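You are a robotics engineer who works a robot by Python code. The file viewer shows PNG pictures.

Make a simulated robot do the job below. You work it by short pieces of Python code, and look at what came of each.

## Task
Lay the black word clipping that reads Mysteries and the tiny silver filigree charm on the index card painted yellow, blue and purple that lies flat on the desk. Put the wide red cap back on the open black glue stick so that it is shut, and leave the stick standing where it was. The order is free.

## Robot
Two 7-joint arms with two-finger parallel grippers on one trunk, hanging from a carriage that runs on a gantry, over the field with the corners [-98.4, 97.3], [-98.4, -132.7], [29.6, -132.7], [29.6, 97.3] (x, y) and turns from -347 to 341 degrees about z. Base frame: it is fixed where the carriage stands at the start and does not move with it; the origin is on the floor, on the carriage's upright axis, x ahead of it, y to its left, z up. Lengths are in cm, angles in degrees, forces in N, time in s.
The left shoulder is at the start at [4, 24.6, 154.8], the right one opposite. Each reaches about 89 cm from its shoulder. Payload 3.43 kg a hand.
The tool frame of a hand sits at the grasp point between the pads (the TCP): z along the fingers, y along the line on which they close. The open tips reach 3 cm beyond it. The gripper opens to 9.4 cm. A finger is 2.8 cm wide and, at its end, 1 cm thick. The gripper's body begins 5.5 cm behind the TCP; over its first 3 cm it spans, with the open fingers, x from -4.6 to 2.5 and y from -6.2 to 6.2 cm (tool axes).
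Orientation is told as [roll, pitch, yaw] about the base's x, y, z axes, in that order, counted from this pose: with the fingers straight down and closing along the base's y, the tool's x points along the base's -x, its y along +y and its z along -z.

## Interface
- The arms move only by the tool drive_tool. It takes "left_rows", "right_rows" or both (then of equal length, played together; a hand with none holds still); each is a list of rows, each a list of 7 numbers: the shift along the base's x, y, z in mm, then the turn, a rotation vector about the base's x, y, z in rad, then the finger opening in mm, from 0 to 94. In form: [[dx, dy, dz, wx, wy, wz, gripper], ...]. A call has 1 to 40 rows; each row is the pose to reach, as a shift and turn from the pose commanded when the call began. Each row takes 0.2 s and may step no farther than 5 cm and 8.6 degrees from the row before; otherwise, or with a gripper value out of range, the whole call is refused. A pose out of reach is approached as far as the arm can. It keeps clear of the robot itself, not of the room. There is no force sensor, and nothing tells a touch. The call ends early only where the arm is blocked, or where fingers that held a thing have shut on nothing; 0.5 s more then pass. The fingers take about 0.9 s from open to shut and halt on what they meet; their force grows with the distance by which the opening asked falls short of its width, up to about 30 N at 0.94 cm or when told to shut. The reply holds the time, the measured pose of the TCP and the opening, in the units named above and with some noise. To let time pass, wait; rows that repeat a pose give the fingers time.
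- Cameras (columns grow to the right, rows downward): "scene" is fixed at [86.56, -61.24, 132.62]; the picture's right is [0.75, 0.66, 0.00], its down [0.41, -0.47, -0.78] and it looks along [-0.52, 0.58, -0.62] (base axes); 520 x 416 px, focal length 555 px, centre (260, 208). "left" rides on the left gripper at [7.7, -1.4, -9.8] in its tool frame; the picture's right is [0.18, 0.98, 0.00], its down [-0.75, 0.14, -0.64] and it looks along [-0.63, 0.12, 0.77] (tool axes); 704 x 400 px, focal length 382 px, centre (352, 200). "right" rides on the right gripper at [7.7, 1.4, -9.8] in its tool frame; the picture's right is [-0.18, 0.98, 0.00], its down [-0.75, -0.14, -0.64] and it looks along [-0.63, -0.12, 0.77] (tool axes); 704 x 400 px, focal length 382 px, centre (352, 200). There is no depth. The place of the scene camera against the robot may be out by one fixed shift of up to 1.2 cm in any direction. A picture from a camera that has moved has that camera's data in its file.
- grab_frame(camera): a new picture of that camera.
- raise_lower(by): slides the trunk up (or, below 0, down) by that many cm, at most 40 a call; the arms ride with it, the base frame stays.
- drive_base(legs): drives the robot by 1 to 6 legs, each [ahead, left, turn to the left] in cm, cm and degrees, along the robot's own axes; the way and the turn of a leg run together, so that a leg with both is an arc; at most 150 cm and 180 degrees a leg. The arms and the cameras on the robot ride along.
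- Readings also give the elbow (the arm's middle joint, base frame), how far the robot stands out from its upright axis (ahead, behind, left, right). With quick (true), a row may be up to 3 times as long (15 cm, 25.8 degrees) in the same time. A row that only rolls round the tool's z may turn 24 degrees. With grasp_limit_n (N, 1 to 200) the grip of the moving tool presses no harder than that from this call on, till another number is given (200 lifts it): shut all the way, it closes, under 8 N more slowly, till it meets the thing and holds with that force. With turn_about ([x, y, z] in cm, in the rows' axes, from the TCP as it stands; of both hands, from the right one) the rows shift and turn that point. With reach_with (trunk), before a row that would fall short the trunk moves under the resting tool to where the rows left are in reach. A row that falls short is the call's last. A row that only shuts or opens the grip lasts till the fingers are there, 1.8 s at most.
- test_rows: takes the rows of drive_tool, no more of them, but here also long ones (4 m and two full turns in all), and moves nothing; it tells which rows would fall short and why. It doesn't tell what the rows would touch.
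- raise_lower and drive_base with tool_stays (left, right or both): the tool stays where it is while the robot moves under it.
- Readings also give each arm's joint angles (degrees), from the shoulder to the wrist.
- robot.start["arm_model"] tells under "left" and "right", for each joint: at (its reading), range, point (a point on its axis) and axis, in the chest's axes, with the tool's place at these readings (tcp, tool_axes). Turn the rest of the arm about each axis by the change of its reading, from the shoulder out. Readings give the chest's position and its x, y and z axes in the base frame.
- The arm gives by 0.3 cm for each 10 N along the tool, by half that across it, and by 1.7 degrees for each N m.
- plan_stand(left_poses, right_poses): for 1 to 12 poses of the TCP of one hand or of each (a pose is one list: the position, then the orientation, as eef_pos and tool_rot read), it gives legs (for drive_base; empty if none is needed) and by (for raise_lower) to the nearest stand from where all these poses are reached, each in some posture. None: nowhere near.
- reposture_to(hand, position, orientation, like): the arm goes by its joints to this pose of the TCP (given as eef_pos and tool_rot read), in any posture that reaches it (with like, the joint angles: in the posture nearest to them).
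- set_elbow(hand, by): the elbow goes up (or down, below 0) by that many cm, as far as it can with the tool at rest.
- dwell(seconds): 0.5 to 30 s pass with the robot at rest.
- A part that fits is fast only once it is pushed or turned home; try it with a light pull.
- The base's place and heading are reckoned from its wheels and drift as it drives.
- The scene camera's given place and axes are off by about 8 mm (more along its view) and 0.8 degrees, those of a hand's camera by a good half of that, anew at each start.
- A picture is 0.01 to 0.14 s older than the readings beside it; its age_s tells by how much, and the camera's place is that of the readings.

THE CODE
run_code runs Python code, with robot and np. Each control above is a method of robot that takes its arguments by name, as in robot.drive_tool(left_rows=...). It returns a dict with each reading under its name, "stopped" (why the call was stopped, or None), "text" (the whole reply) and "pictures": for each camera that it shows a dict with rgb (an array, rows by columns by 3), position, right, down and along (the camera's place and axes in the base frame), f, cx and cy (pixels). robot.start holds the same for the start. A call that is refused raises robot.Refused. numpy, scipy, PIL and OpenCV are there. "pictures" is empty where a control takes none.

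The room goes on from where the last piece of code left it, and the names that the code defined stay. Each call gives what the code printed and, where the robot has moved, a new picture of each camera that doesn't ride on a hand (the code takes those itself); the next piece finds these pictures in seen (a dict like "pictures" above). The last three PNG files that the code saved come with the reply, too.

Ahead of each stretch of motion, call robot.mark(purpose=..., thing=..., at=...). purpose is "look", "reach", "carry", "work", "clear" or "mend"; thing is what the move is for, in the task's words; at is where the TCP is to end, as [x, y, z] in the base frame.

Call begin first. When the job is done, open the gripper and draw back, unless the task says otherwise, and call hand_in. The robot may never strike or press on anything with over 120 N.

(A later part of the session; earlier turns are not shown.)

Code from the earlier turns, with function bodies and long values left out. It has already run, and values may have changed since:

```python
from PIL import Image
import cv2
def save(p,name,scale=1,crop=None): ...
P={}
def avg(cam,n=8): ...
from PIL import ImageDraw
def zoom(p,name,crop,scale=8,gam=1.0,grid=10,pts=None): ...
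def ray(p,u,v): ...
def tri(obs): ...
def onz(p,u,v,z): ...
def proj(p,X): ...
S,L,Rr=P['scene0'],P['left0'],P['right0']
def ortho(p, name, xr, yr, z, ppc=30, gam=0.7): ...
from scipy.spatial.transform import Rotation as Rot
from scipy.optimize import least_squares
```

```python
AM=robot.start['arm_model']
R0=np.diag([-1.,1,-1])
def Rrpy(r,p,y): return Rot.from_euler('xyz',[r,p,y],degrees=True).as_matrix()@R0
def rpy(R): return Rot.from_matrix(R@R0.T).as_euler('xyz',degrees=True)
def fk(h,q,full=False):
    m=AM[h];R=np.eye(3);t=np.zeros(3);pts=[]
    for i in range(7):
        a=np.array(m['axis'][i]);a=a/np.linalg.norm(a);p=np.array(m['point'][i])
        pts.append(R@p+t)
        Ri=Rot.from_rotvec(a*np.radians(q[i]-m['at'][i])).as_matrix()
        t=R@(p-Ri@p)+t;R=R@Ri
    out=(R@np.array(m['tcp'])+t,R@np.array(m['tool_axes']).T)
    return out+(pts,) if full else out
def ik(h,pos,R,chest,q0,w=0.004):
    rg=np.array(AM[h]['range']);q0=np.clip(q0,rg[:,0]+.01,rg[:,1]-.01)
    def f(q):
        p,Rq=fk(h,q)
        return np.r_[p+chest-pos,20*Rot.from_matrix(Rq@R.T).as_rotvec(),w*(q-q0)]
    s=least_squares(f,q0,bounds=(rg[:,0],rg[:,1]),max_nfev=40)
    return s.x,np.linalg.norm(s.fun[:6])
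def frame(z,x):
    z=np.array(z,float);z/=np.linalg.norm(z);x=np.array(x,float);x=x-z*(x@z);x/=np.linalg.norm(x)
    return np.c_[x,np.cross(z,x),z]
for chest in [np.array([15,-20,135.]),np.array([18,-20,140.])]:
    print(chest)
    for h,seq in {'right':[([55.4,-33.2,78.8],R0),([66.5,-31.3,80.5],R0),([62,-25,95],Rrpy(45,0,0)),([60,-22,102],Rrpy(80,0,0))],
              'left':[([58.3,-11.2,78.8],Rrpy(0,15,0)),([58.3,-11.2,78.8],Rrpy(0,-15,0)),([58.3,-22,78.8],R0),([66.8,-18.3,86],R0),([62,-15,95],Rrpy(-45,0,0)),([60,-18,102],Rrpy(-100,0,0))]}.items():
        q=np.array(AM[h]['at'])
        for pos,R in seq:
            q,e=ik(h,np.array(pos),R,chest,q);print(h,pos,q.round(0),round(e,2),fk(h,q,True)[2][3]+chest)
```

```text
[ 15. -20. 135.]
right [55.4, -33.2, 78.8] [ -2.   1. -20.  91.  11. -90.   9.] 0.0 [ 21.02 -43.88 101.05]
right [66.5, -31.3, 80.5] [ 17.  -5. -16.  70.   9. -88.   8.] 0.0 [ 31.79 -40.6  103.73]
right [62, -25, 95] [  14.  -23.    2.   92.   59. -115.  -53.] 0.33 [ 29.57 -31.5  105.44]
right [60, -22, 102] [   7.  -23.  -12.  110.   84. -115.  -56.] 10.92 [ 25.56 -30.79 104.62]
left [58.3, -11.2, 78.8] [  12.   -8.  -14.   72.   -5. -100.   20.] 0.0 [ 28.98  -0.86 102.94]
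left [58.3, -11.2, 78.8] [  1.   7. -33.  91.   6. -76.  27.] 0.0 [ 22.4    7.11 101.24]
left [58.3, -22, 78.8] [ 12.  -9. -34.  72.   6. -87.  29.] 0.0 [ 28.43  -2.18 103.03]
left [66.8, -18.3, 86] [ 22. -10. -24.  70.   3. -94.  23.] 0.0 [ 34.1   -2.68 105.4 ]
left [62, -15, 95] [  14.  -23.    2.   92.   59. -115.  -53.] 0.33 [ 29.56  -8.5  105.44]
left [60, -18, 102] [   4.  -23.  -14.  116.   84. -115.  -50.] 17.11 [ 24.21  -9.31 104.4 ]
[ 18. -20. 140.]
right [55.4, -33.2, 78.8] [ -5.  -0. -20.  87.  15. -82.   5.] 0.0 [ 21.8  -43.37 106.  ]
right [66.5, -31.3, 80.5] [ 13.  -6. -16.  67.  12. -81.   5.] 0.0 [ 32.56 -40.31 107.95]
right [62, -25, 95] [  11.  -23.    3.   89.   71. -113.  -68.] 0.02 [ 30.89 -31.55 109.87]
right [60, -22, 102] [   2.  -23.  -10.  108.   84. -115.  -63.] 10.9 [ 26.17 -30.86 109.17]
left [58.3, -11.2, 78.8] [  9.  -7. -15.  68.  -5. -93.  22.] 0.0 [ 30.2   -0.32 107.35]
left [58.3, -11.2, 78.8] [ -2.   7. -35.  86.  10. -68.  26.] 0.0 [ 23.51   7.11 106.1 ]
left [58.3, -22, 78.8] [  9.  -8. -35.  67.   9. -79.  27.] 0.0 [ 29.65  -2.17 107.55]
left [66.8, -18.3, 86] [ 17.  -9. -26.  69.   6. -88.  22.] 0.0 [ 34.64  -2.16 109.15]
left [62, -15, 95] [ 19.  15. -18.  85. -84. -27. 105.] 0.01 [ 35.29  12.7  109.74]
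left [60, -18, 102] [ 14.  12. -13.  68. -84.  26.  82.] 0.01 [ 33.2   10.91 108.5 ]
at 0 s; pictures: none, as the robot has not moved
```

```python
robot.mark(purpose='reach',thing='tiny silver filigree charm',at=[60.8,-12.4,102.1])
r=robot.drive_base(legs=[[15,-19,0]]);print(r['text'])
if not r['stopped']:
    r=robot.raise_lower(by=-21,tool_stays='both');print(r['text'])
def snap(cam,name,n=6):
    rs=[robot.grab_frame(camera=cam) for i in range(n)]
    ps=[r['pictures'][cam] for r in rs]
    p=dict(ps[-1]); p['rgb']=np.mean([np.array(q['rgb'],float) for q in ps],0)
    for k in ['position','right','down','along']:
        p[k]=np.mean([q[k] for q in ps],0)
    p['rd']={k:np.mean([r[k] for r in rs],0) for k in rs[0] if k.startswith(('left_','right_','chest'))}
    p['cam']=cam
    P[name]=p;return p
save(snap('left','left1'),'l.png',2);save(snap('right','right1'),'r.png',2)
print(P['left1']['rd'])
```

```text
clock: 2.0
left_eef_pos: [60.53, -12.3, 102.09]
left_tool_rot: [0.0, 0.0, 0.0]
left_finger_gap: 9.4
left_joint angles: [9.8, -4.3, -22.2, 82.7, -3.4, -93.4, 26.0]
left_elbow: [27.04, 2.02, 122.03]
right_eef_pos: [53.65, -52.04, 104.55]
right_tool_rot: [0.0, -0.1, 0.0]
right_finger_gap: 9.41
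right_joint angles: [-5.3, -1.3, 13.7, 104.9, -0.1, -99.4, -13.6]
right_elbow: [18.45, -43.4, 121.22]
trunk travel left (down, up): [-78.1, 0.0]
robot x, y, heading: [14.67, -19.14, 0.2]
stands out: [51.0, 9.4, 30.8, 39.4]
chest position: [14.6, -18.99, 154.66]
chest axes: [[1.0, -0.0001, 0.0], [0.0001, 1.0, -0.0002], [0.0, 0.0002, 1.0]]
clock: 2.6
left_eef_pos: [60.56, -12.34, 102.11]
left_tool_rot: [0.0, 0.0, 0.0]
left_finger_gap: 9.4
left_joint angles: [9.8, -4.3, -22.1, 83.3, -3.5, -93.9, 26.0]
left_elbow: [27.56, 2.02, 121.82]
right_eef_pos: [53.69, -52.09, 104.58]
right_tool_rot: [0.0, -0.2, 0.0]
right_finger_gap: 9.41
right_joint angles: [-5.3, -1.3, 13.7, 105.4, -0.1, -99.9, -13.6]
right_elbow: [18.64, -43.65, 120.26]
right hand out of reach, approached as far as the arm can: row 1
trunk travel left (down, up): [-77.6, 0.5]
robot x, y, heading: [14.96, -18.97, -0.1]
stands out: [51.0, 9.4, 30.8, 39.4]
chest position: [14.76, -18.91, 154.56]
chest axes: [[1.0, 0.0, 0.0], [0.0, 1.0, 0.0], [0.0, 0.0, 1.0]]
{}
at 3 s; pictures: scene, l.png, r.png
```

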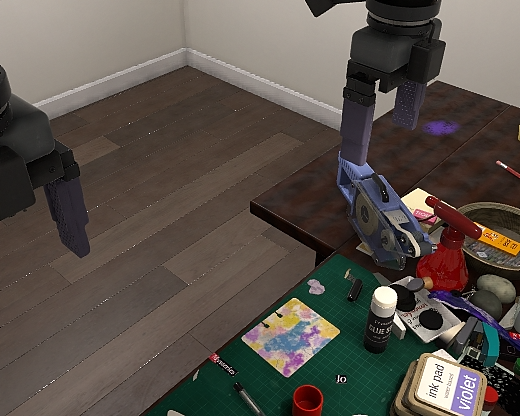

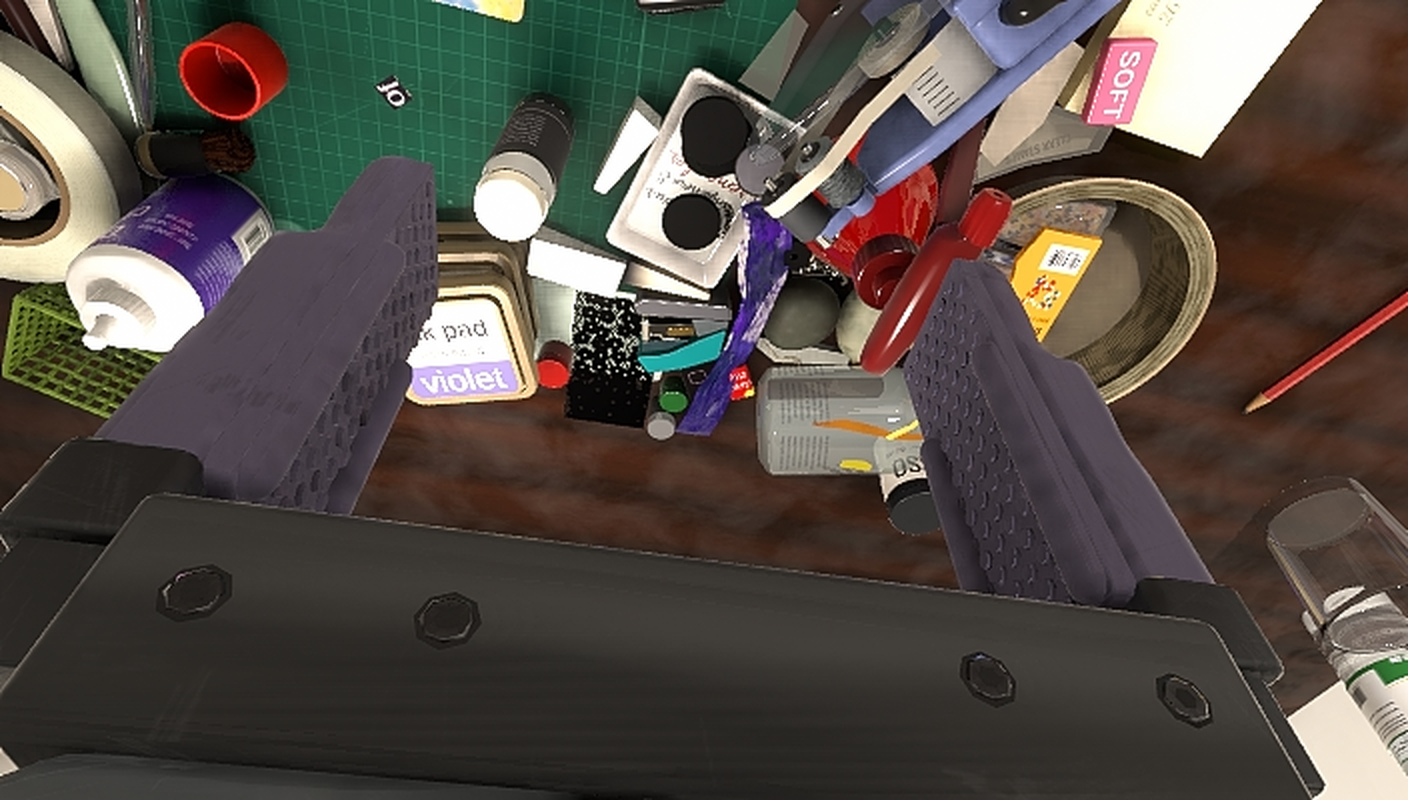

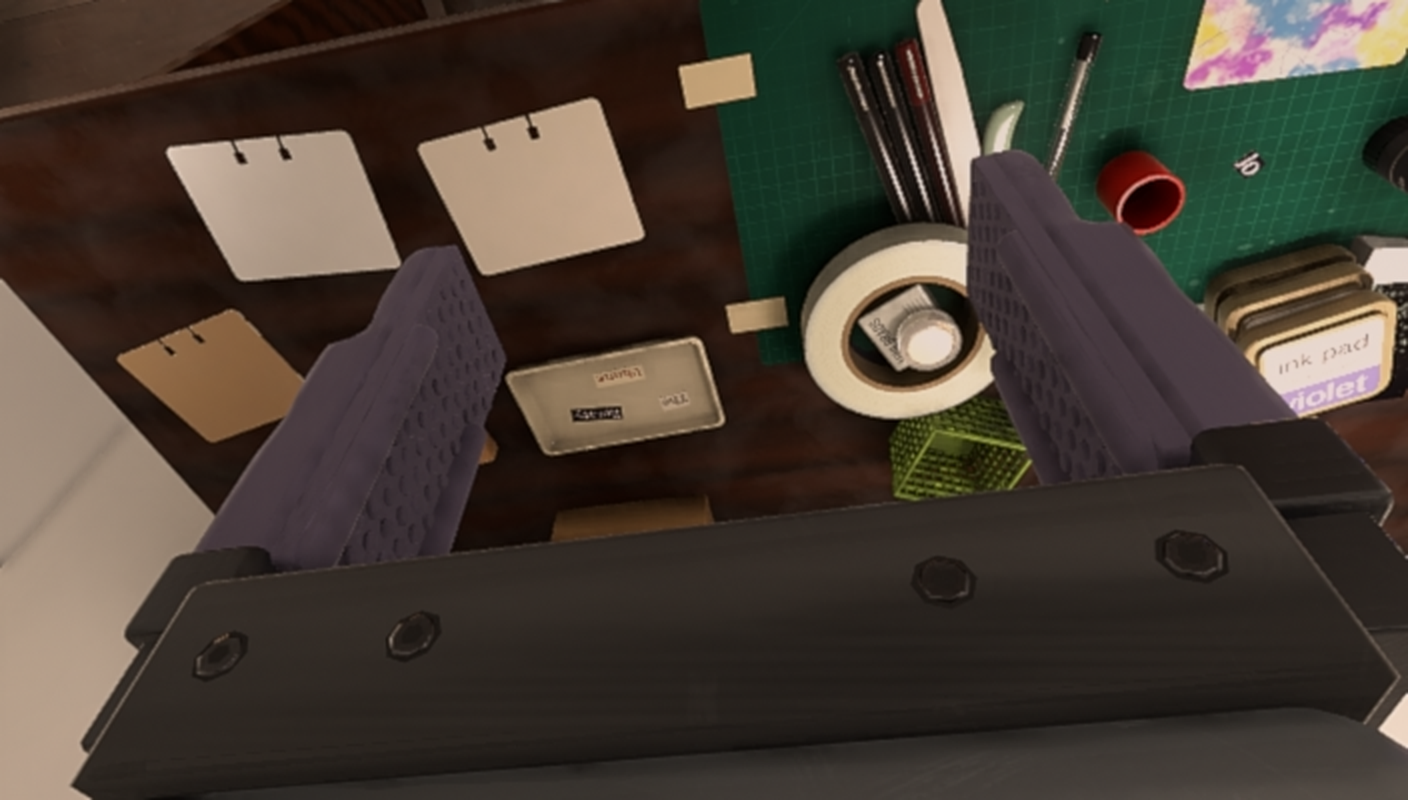

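```python
zoom(P['right1'],'r.png',(250,160,370,235),10,0.8)
Image.open('r.png').rotate(180).save('r.png')
zoom(P['left1'],'l.png',(300,60,480,230),7,0.7)
print(robot.grab_frame(camera='left').keys())
for h,rows in [('right',[[0,0,20*i,0,0,0,94] for i in range(1,11)]),('left',[[0,0,20*i,0,0,0,94] for i in range(1,11)]),('left',[[-2.2*i,1.1*i,-23.3*i,0,0,0,94] for i in range(1,11)]),('right',[[1.7*i,19*i,-26*i,0,0,0,94] for i in range(1,11)])]:
    t=robot.test_rows(**{h+'_rows':rows});print(h,t.keys(),t['text'])
```

```text
dict_keys(['stopped', 'text', 'taken', 'pictures'])
right dict_keys(['stopped', 'text', 'right hand would fall short', 'pictures']) right hand would fall short: row 1, 2, 3, 4, 5, 6, 7, 8, 9, 10 (row 1: the arm would meet the robot's body; short by 1.8 cm and 0.0 degrees; another posture of the arm reaches the last pose; with reach_with the robot looks for a place from which the rows are in reach)
left dict_keys(['stopped', 'text', 'left hand would fall short', 'pictures']) left hand would fall short: row 8, 9, 10 (row 8: joint 6 at its end (1 is at the shoulder); short by 2.2 cm and 0.0 degrees; another posture of the arm reaches the last pose; with reach_with the robot looks for a place from which the rows are in reach)
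left dict_keys(['stopped', 'text', 'left hand would fall short', 'pictures']) left hand would fall short: row 10 (row 10: the arm is stretched; short by 1.1 cm and 0.0 degrees; the last pose is in reach with the trunk moved by -10.0 cm; with reach_with the robot looks for a place from which the rows are in reach)
right dict_keys(['stopped', 'text', 'every row is in reach', 'pictures']) every row is in reach
at 3 s; pictures: scene, r.png, l.png
```

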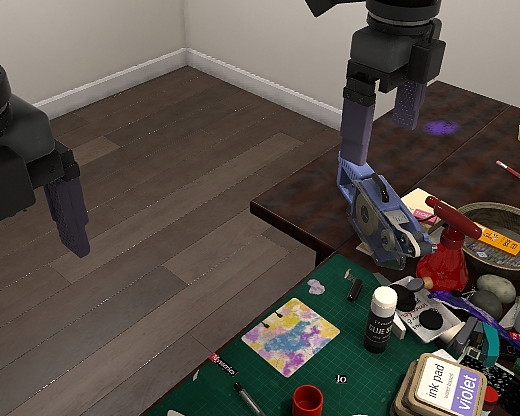

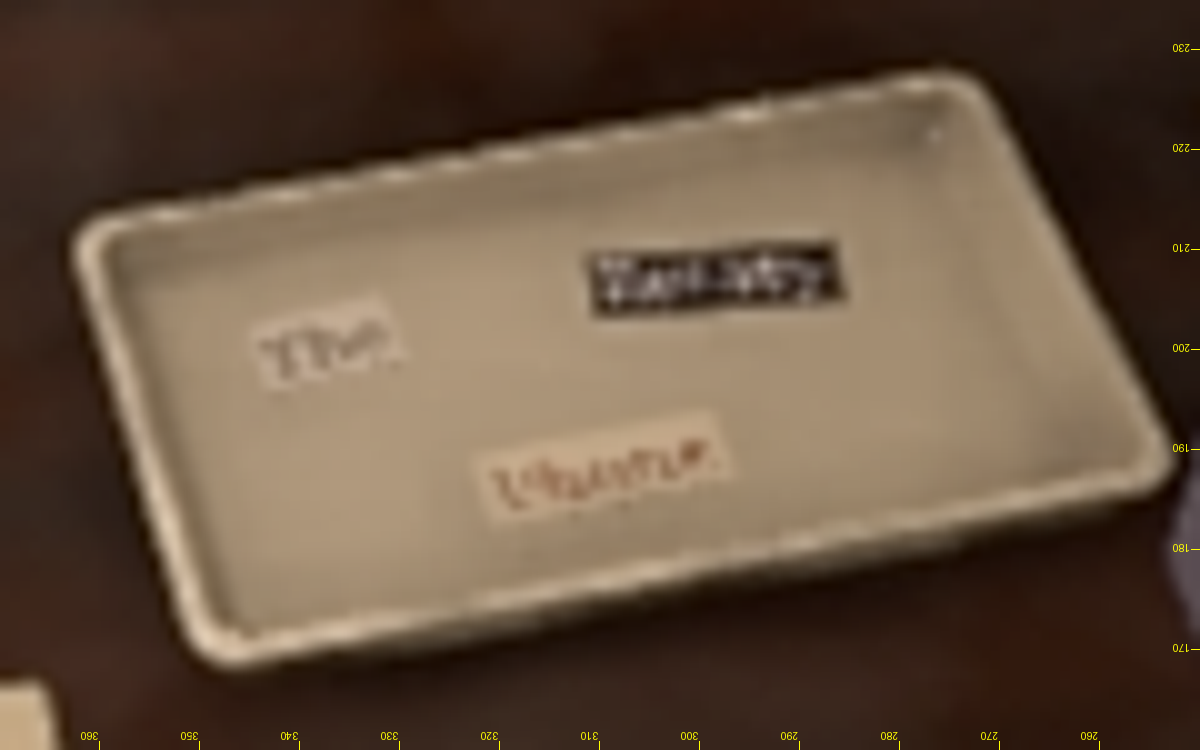

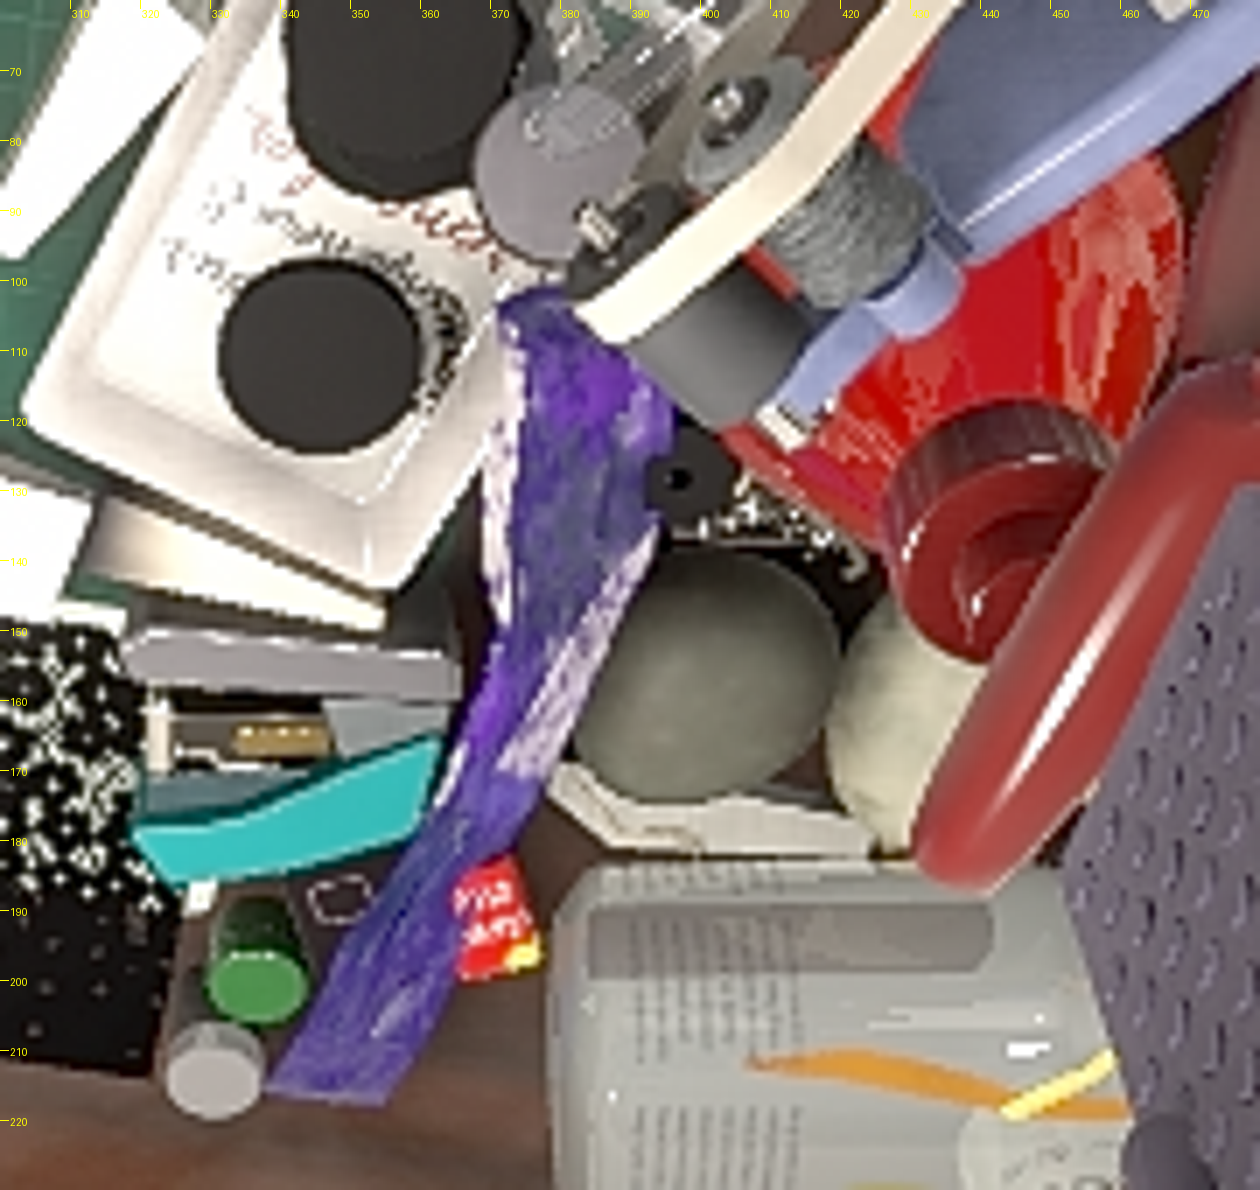

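```python
P['left1']['rd']=r;P['right1']['rd']=r
robot.mark(purpose='reach',thing='tiny silver filigree charm',at=[60.6,-12.3,89.1])
r=robot.raise_lower(by=-13);print(r['text'])
LAST=r
def snap(cam,name,n=6):
    ps=[robot.grab_frame(camera=cam)['pictures'][cam] for i in range(n)]
    p=dict(ps[-1]); p['rgb']=np.mean([np.array(q['rgb'],float) for q in ps[1:]],0)
    for k in ['position','right','down','along']:
        p[k]=np.mean([q[k] for q in ps[1:]],0)
    p['allpos']=np.array([q['position'] for q in ps])
    p['rd']=LAST;p['cam']=cam
    P[name]=p;return p
save(snap('left','left2'),'l.png',2);save(snap('right','right2'),'r.png',2)
print(P['left2']['allpos'])
```

```text
clock: 4.8
left_eef_pos: [60.45, -12.38, 89.07]
left_tool_rot: [0.0, 0.0, 0.0]
left_finger_gap: 9.4
left_joint angles: [9.9, -4.0, -24.6, 83.4, 7.1, -94.2, 17.8]
left_elbow: [27.24, 2.05, 108.77]
right_eef_pos: [53.56, -52.17, 91.67]
right_tool_rot: [0.0, -0.1, 0.0]
right_finger_gap: 9.41
right_joint angles: [-5.3, -1.3, 13.6, 105.7, -0.1, -100.2, -13.6]
right_elbow: [18.46, -43.36, 107.32]
trunk travel left (down, up): [-64.6, 13.5]
robot x, y, heading: [14.96, -18.97, -0.1]
stands out: [50.7, 9.4, 30.7, 39.3]
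chest position: [14.75, -19.0, 141.35]
chest axes: [[1.0, 0.0, 0.0], [0.0, 1.0, 0.0], [0.0, 0.0, 1.0]]
[[ 52.8  -13.79  98.97]
 [ 52.8  -13.79  98.97]
 [ 52.8  -13.79  98.97]
 [ 52.8  -13.79  98.97]
 [ 52.8  -13.79  98.97]
 [ 52.8  -13.79  98.97]]
at 5 s; pictures: scene, l.png, r.png
```

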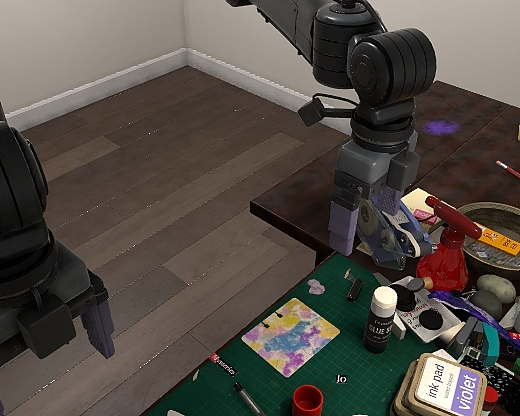

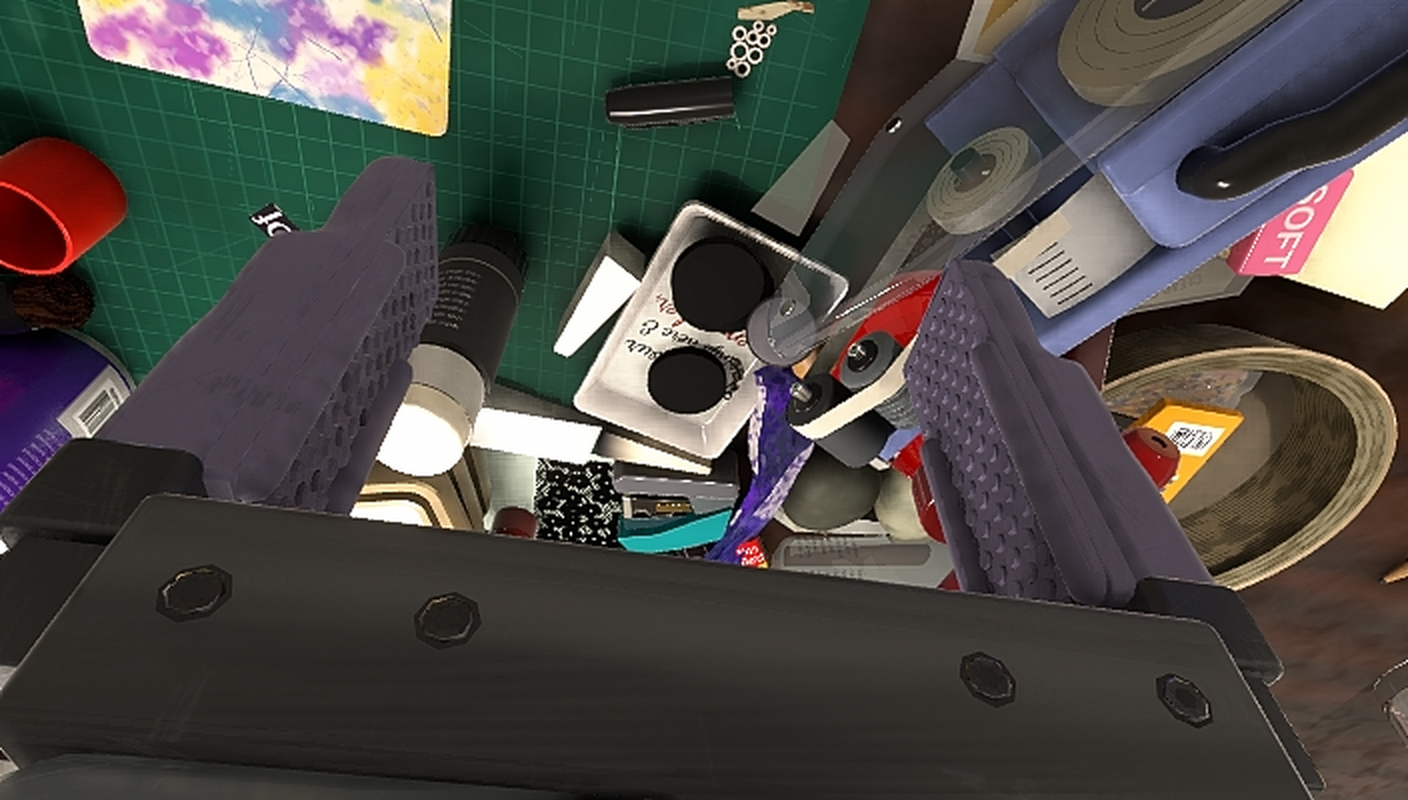

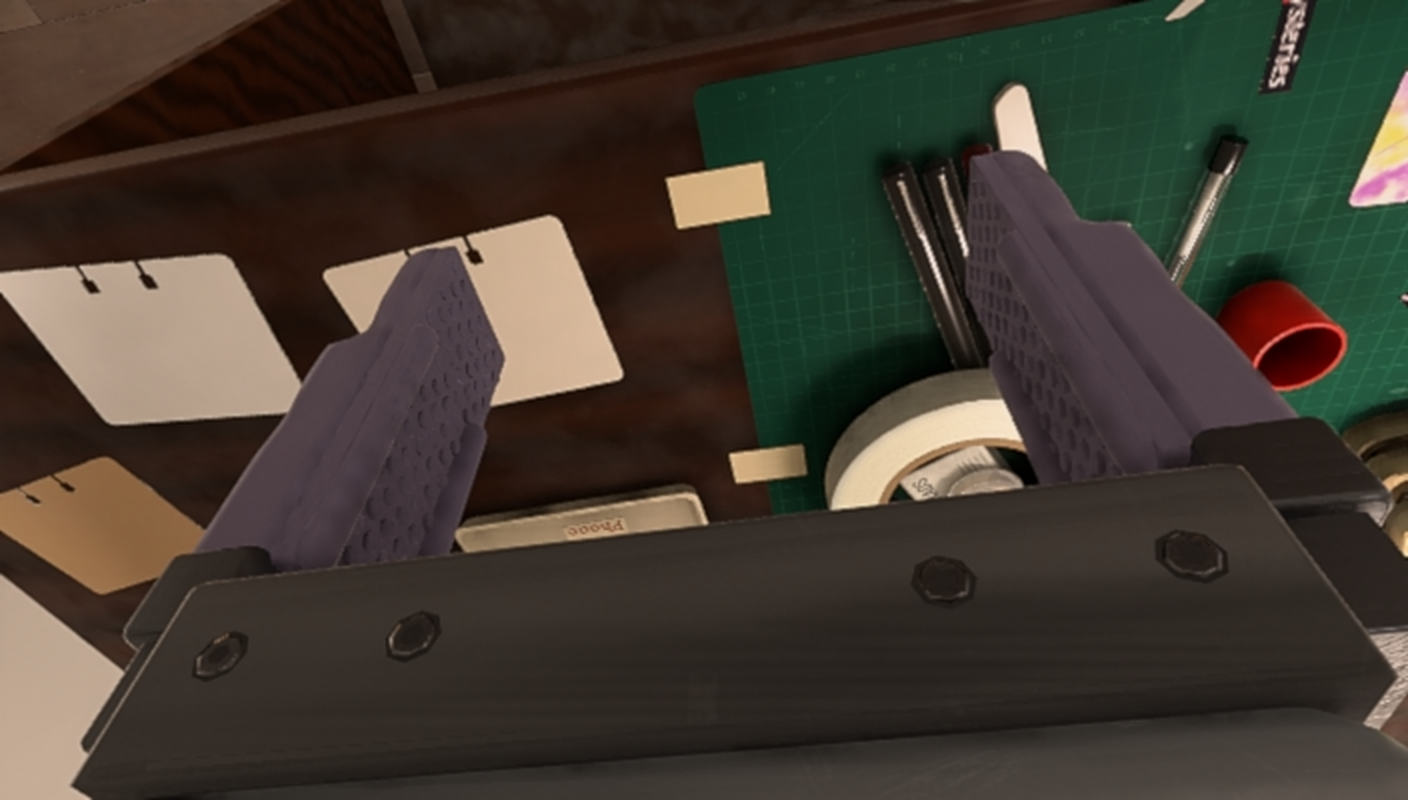

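```python
_=ortho(P['left2'],'l.png',(52,78),(-38,-2),75.8,40)
_=ortho(P['left1'],'s.png',(52,78),(-38,-2),75.8,40)
_=ortho(P['right2'],'r.png',(52,78),(-56,-20),75.8,40)
```

```text
at 5 s; pictures: l.png, s.png, r.png
```

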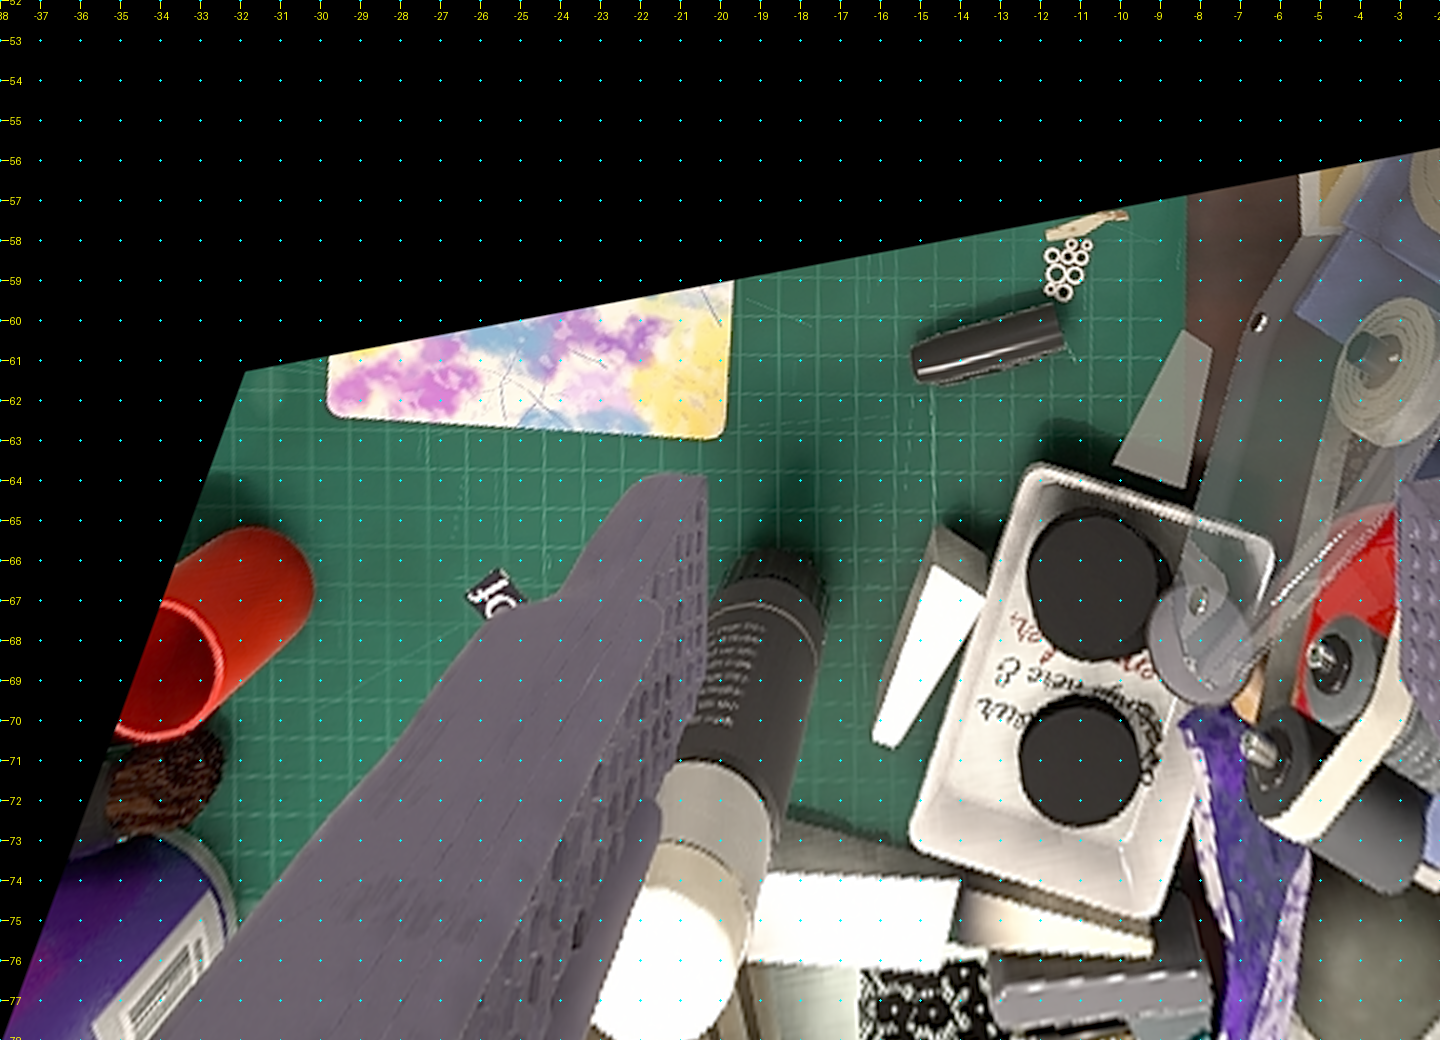

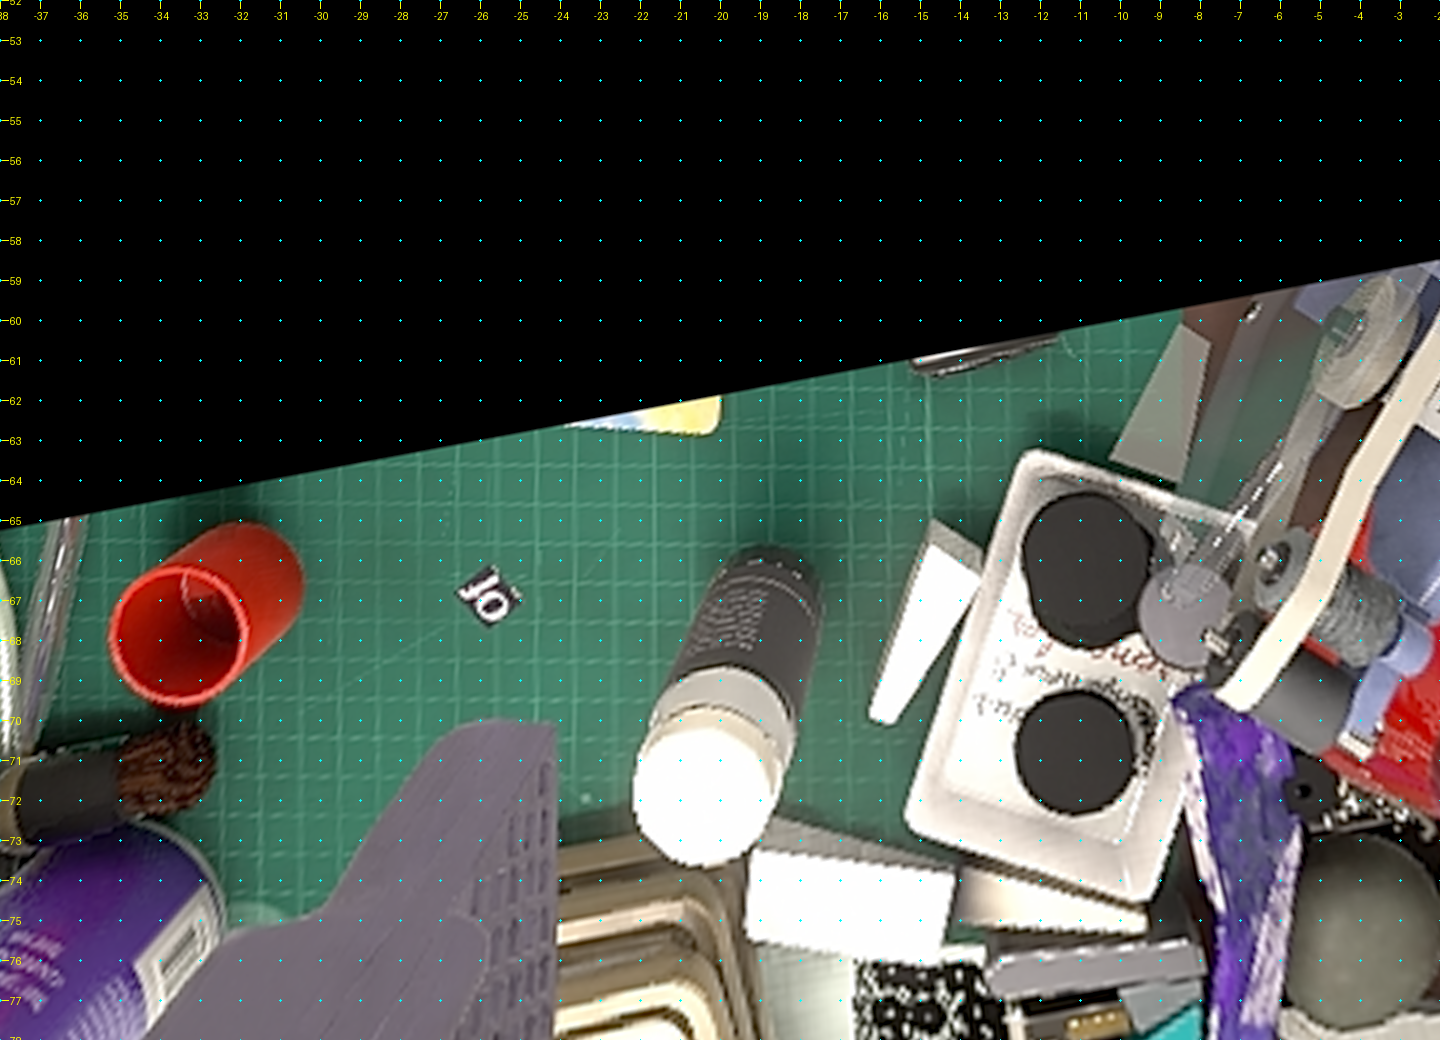

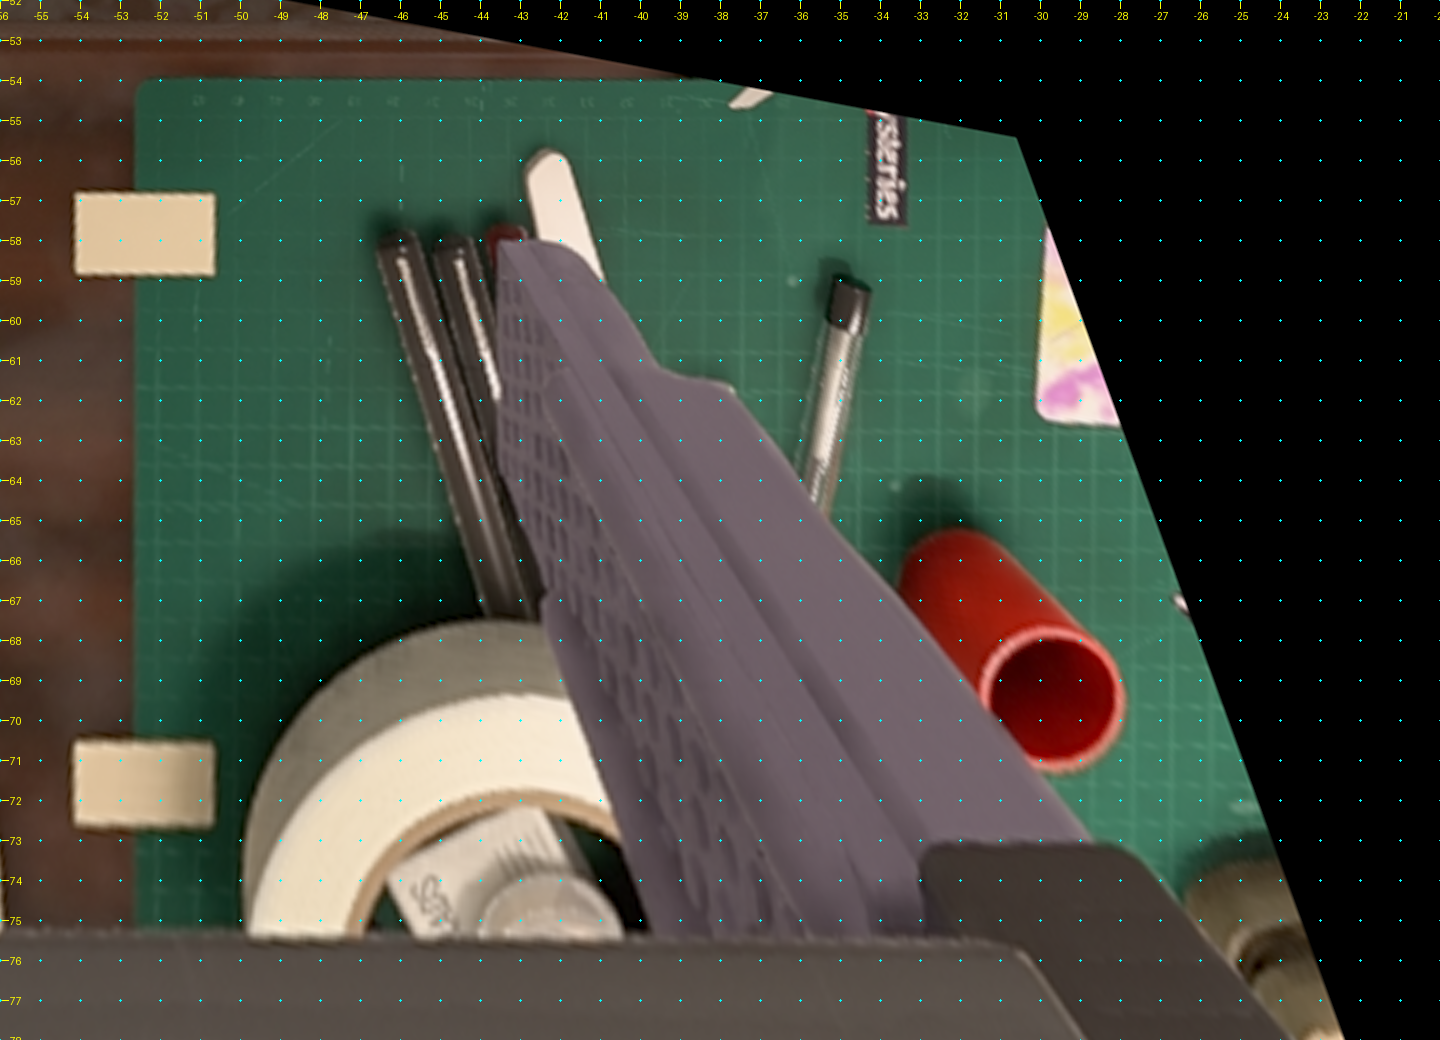

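```python
from scipy.optimize import minimize
from scipy import ndimage as ndi
def camR(p):
    M=np.c_[p['right'],p['down'],p['along']];U,_,V=np.linalg.svd(M);return U@V
def withpose(p,pos,R):
    q=dict(p);q['position']=np.array(pos);q['right'],q['down'],q['along']=R.T;return q
ZM=75.3
def ridgepts(p):
    a=np.array(p['rgb'],float);g=np.log(a.mean(2)+5)
    m=(a[...,1]>1.5*a[...,0])&(a[...,1]>1.1*a[...,2])&(a[...,1]>18)
    m=ndi.binary_erosion(ndi.binary_closing(m,iterations=2),iterations=4)
    rr=ndi.gaussian_filter(g,.7)-ndi.gaussian_filter(g,2.0)
    v,u=np.nonzero(m);w=rr[m];w=np.clip(w,-.1,.1)
    return u+.5,v+.5,w-w.mean()
def gridfit(p,verbose=True,k1=False):
    u,v,w=ridgepts(p);Rc=camR(p);o=np.array(p['position'],float)
    dc=np.c_[(u-p['cx'])/p['f'],(v-p['cy'])/p['f'],np.ones(len(u))]
    def XY(x):
        d2=dc.copy()
        if len(x)>4: d2[:,:2]*=(1+x[4]*.01*(dc[:,:2]**2).sum(1))[:,None]
        d=d2@(Rot.from_rotvec(np.radians(x[:3])).as_matrix()@Rc).T
        return o[:2]+d[:,:2]*((ZM-o[2]-x[3])/d[:,2])[:,None]
    def sc(x,H=(1,)):
        Q=XY(x);return -sum(np.abs(w@np.exp(2j*np.pi*h*Q)).sum() for h in H)/np.abs(w).sum()
    best=min(([0,0,yw,dz] for dz in np.arange(-1.2,1.21,.2) for yw in np.arange(-1.5,1.6,.5)),key=lambda x:sc(np.array(x)))
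    x=np.array(best+([0] if k1 else []),float)
    x=minimize(sc,x,method='BFGS').x
    s=minimize(sc,x,args=((1,2,3),),method='BFGS');x=s.x
    ph=np.angle(w@np.exp(2j*np.pi*XY(x)))/2/np.pi
    if verbose: print(len(u),'rot/dz',x.round(3),'phase',(ph%1).round(3),'score',round(s.fun,2))
    return x,ph
np.set_printoptions(precision=3,suppress=True)
for n in ['scene0','left0','left1','left2','right0','right1','right2']:
    print(n,end=' ');gridfit(P[n]);print('    ',end='');gridfit(P[n],k1=True)
```

```text
scene0 12013 rot/dz [ 0.675 -0.439  0.799 -0.471] phase [0.482 0.896] score -1.62
    12013 rot/dz [ 0.667 -0.408  0.81  -0.455 -0.342] phase [0.428 0.904] score -1.62
left0 10100 rot/dz [-0.015 -0.657  0.378 -0.083] phase [0.365 0.302] score -1.62
    10100 rot/dz [ 0.062 -0.728  0.423 -0.137  0.187] phase [0.386 0.381] score -1.62
left1 15020 rot/dz [ 0.08  -0.667  0.366  0.043] phase [0.324 0.333] score -1.8
    15020 rot/dz [ 0.073 -0.674  0.369  0.03   0.054] phase [0.323 0.33 ] score -1.8
left2 30398 rot/dz [-0.014 -0.76   0.373 -0.028] phase [0.419 0.391] score -1.48
    30398 rot/dz [-0.018 -0.757  0.37  -0.026 -0.015] phase [0.418 0.389] score -1.48
right0 11362 rot/dz [-0.514  0.005  0.023  0.461] phase [0.338 0.762] score -1.24
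    11362 rot/dz [-0.483  0.04   0.041  0.507 -0.476] phase [0.334 0.792] score -1.24
right1 20611 rot/dz [-0.412  0.039  0.03   0.477] phase [0.32  0.651] score -1.55
    20611 rot/dz [-0.395  0.06   0.044  0.49  -0.055] phase [0.31  0.668] score -1.55
right2 35168 rot/dz [-0.441 -0.106  0.12   0.268] phase [0.251 0.732] score -1.52
    35168 rot/dz [-0.411 -0.078  0.146  0.29  -0.122] phase [0.247 0.754] score -1.52
at 5 s; pictures: none, as the robot has not moved
```

```python
def pair(p,name,c1,c2,scale=9,gam=.55,pts=None):
    zoom(p,'/tmp/a.png',c1,scale,gam,pts=pts);zoom(p,'/tmp/b.png',c2,scale,gam,pts=pts)
    a=Image.open('/tmp/a.png');b=Image.open('/tmp/b.png');im=Image.new('RGB',(a.width+b.width,max(a.height,b.height)));im.paste(a,(0,0));im.paste(b,(a.width,0));return im
i1=pair(P['left1'],'',(165,65,240,195),(435,115,510,245));i2=pair(P['right1'],'',(190,110,265,240),(465,65,540,195));i3=pair(P['left0'],'',(165,65,240,195),(435,115,510,245))
i1.save('l.png');i2.save('r.png');i3.save('s.png')
```

```text
at 5 s; pictures: l.png, r.png, s.png
```

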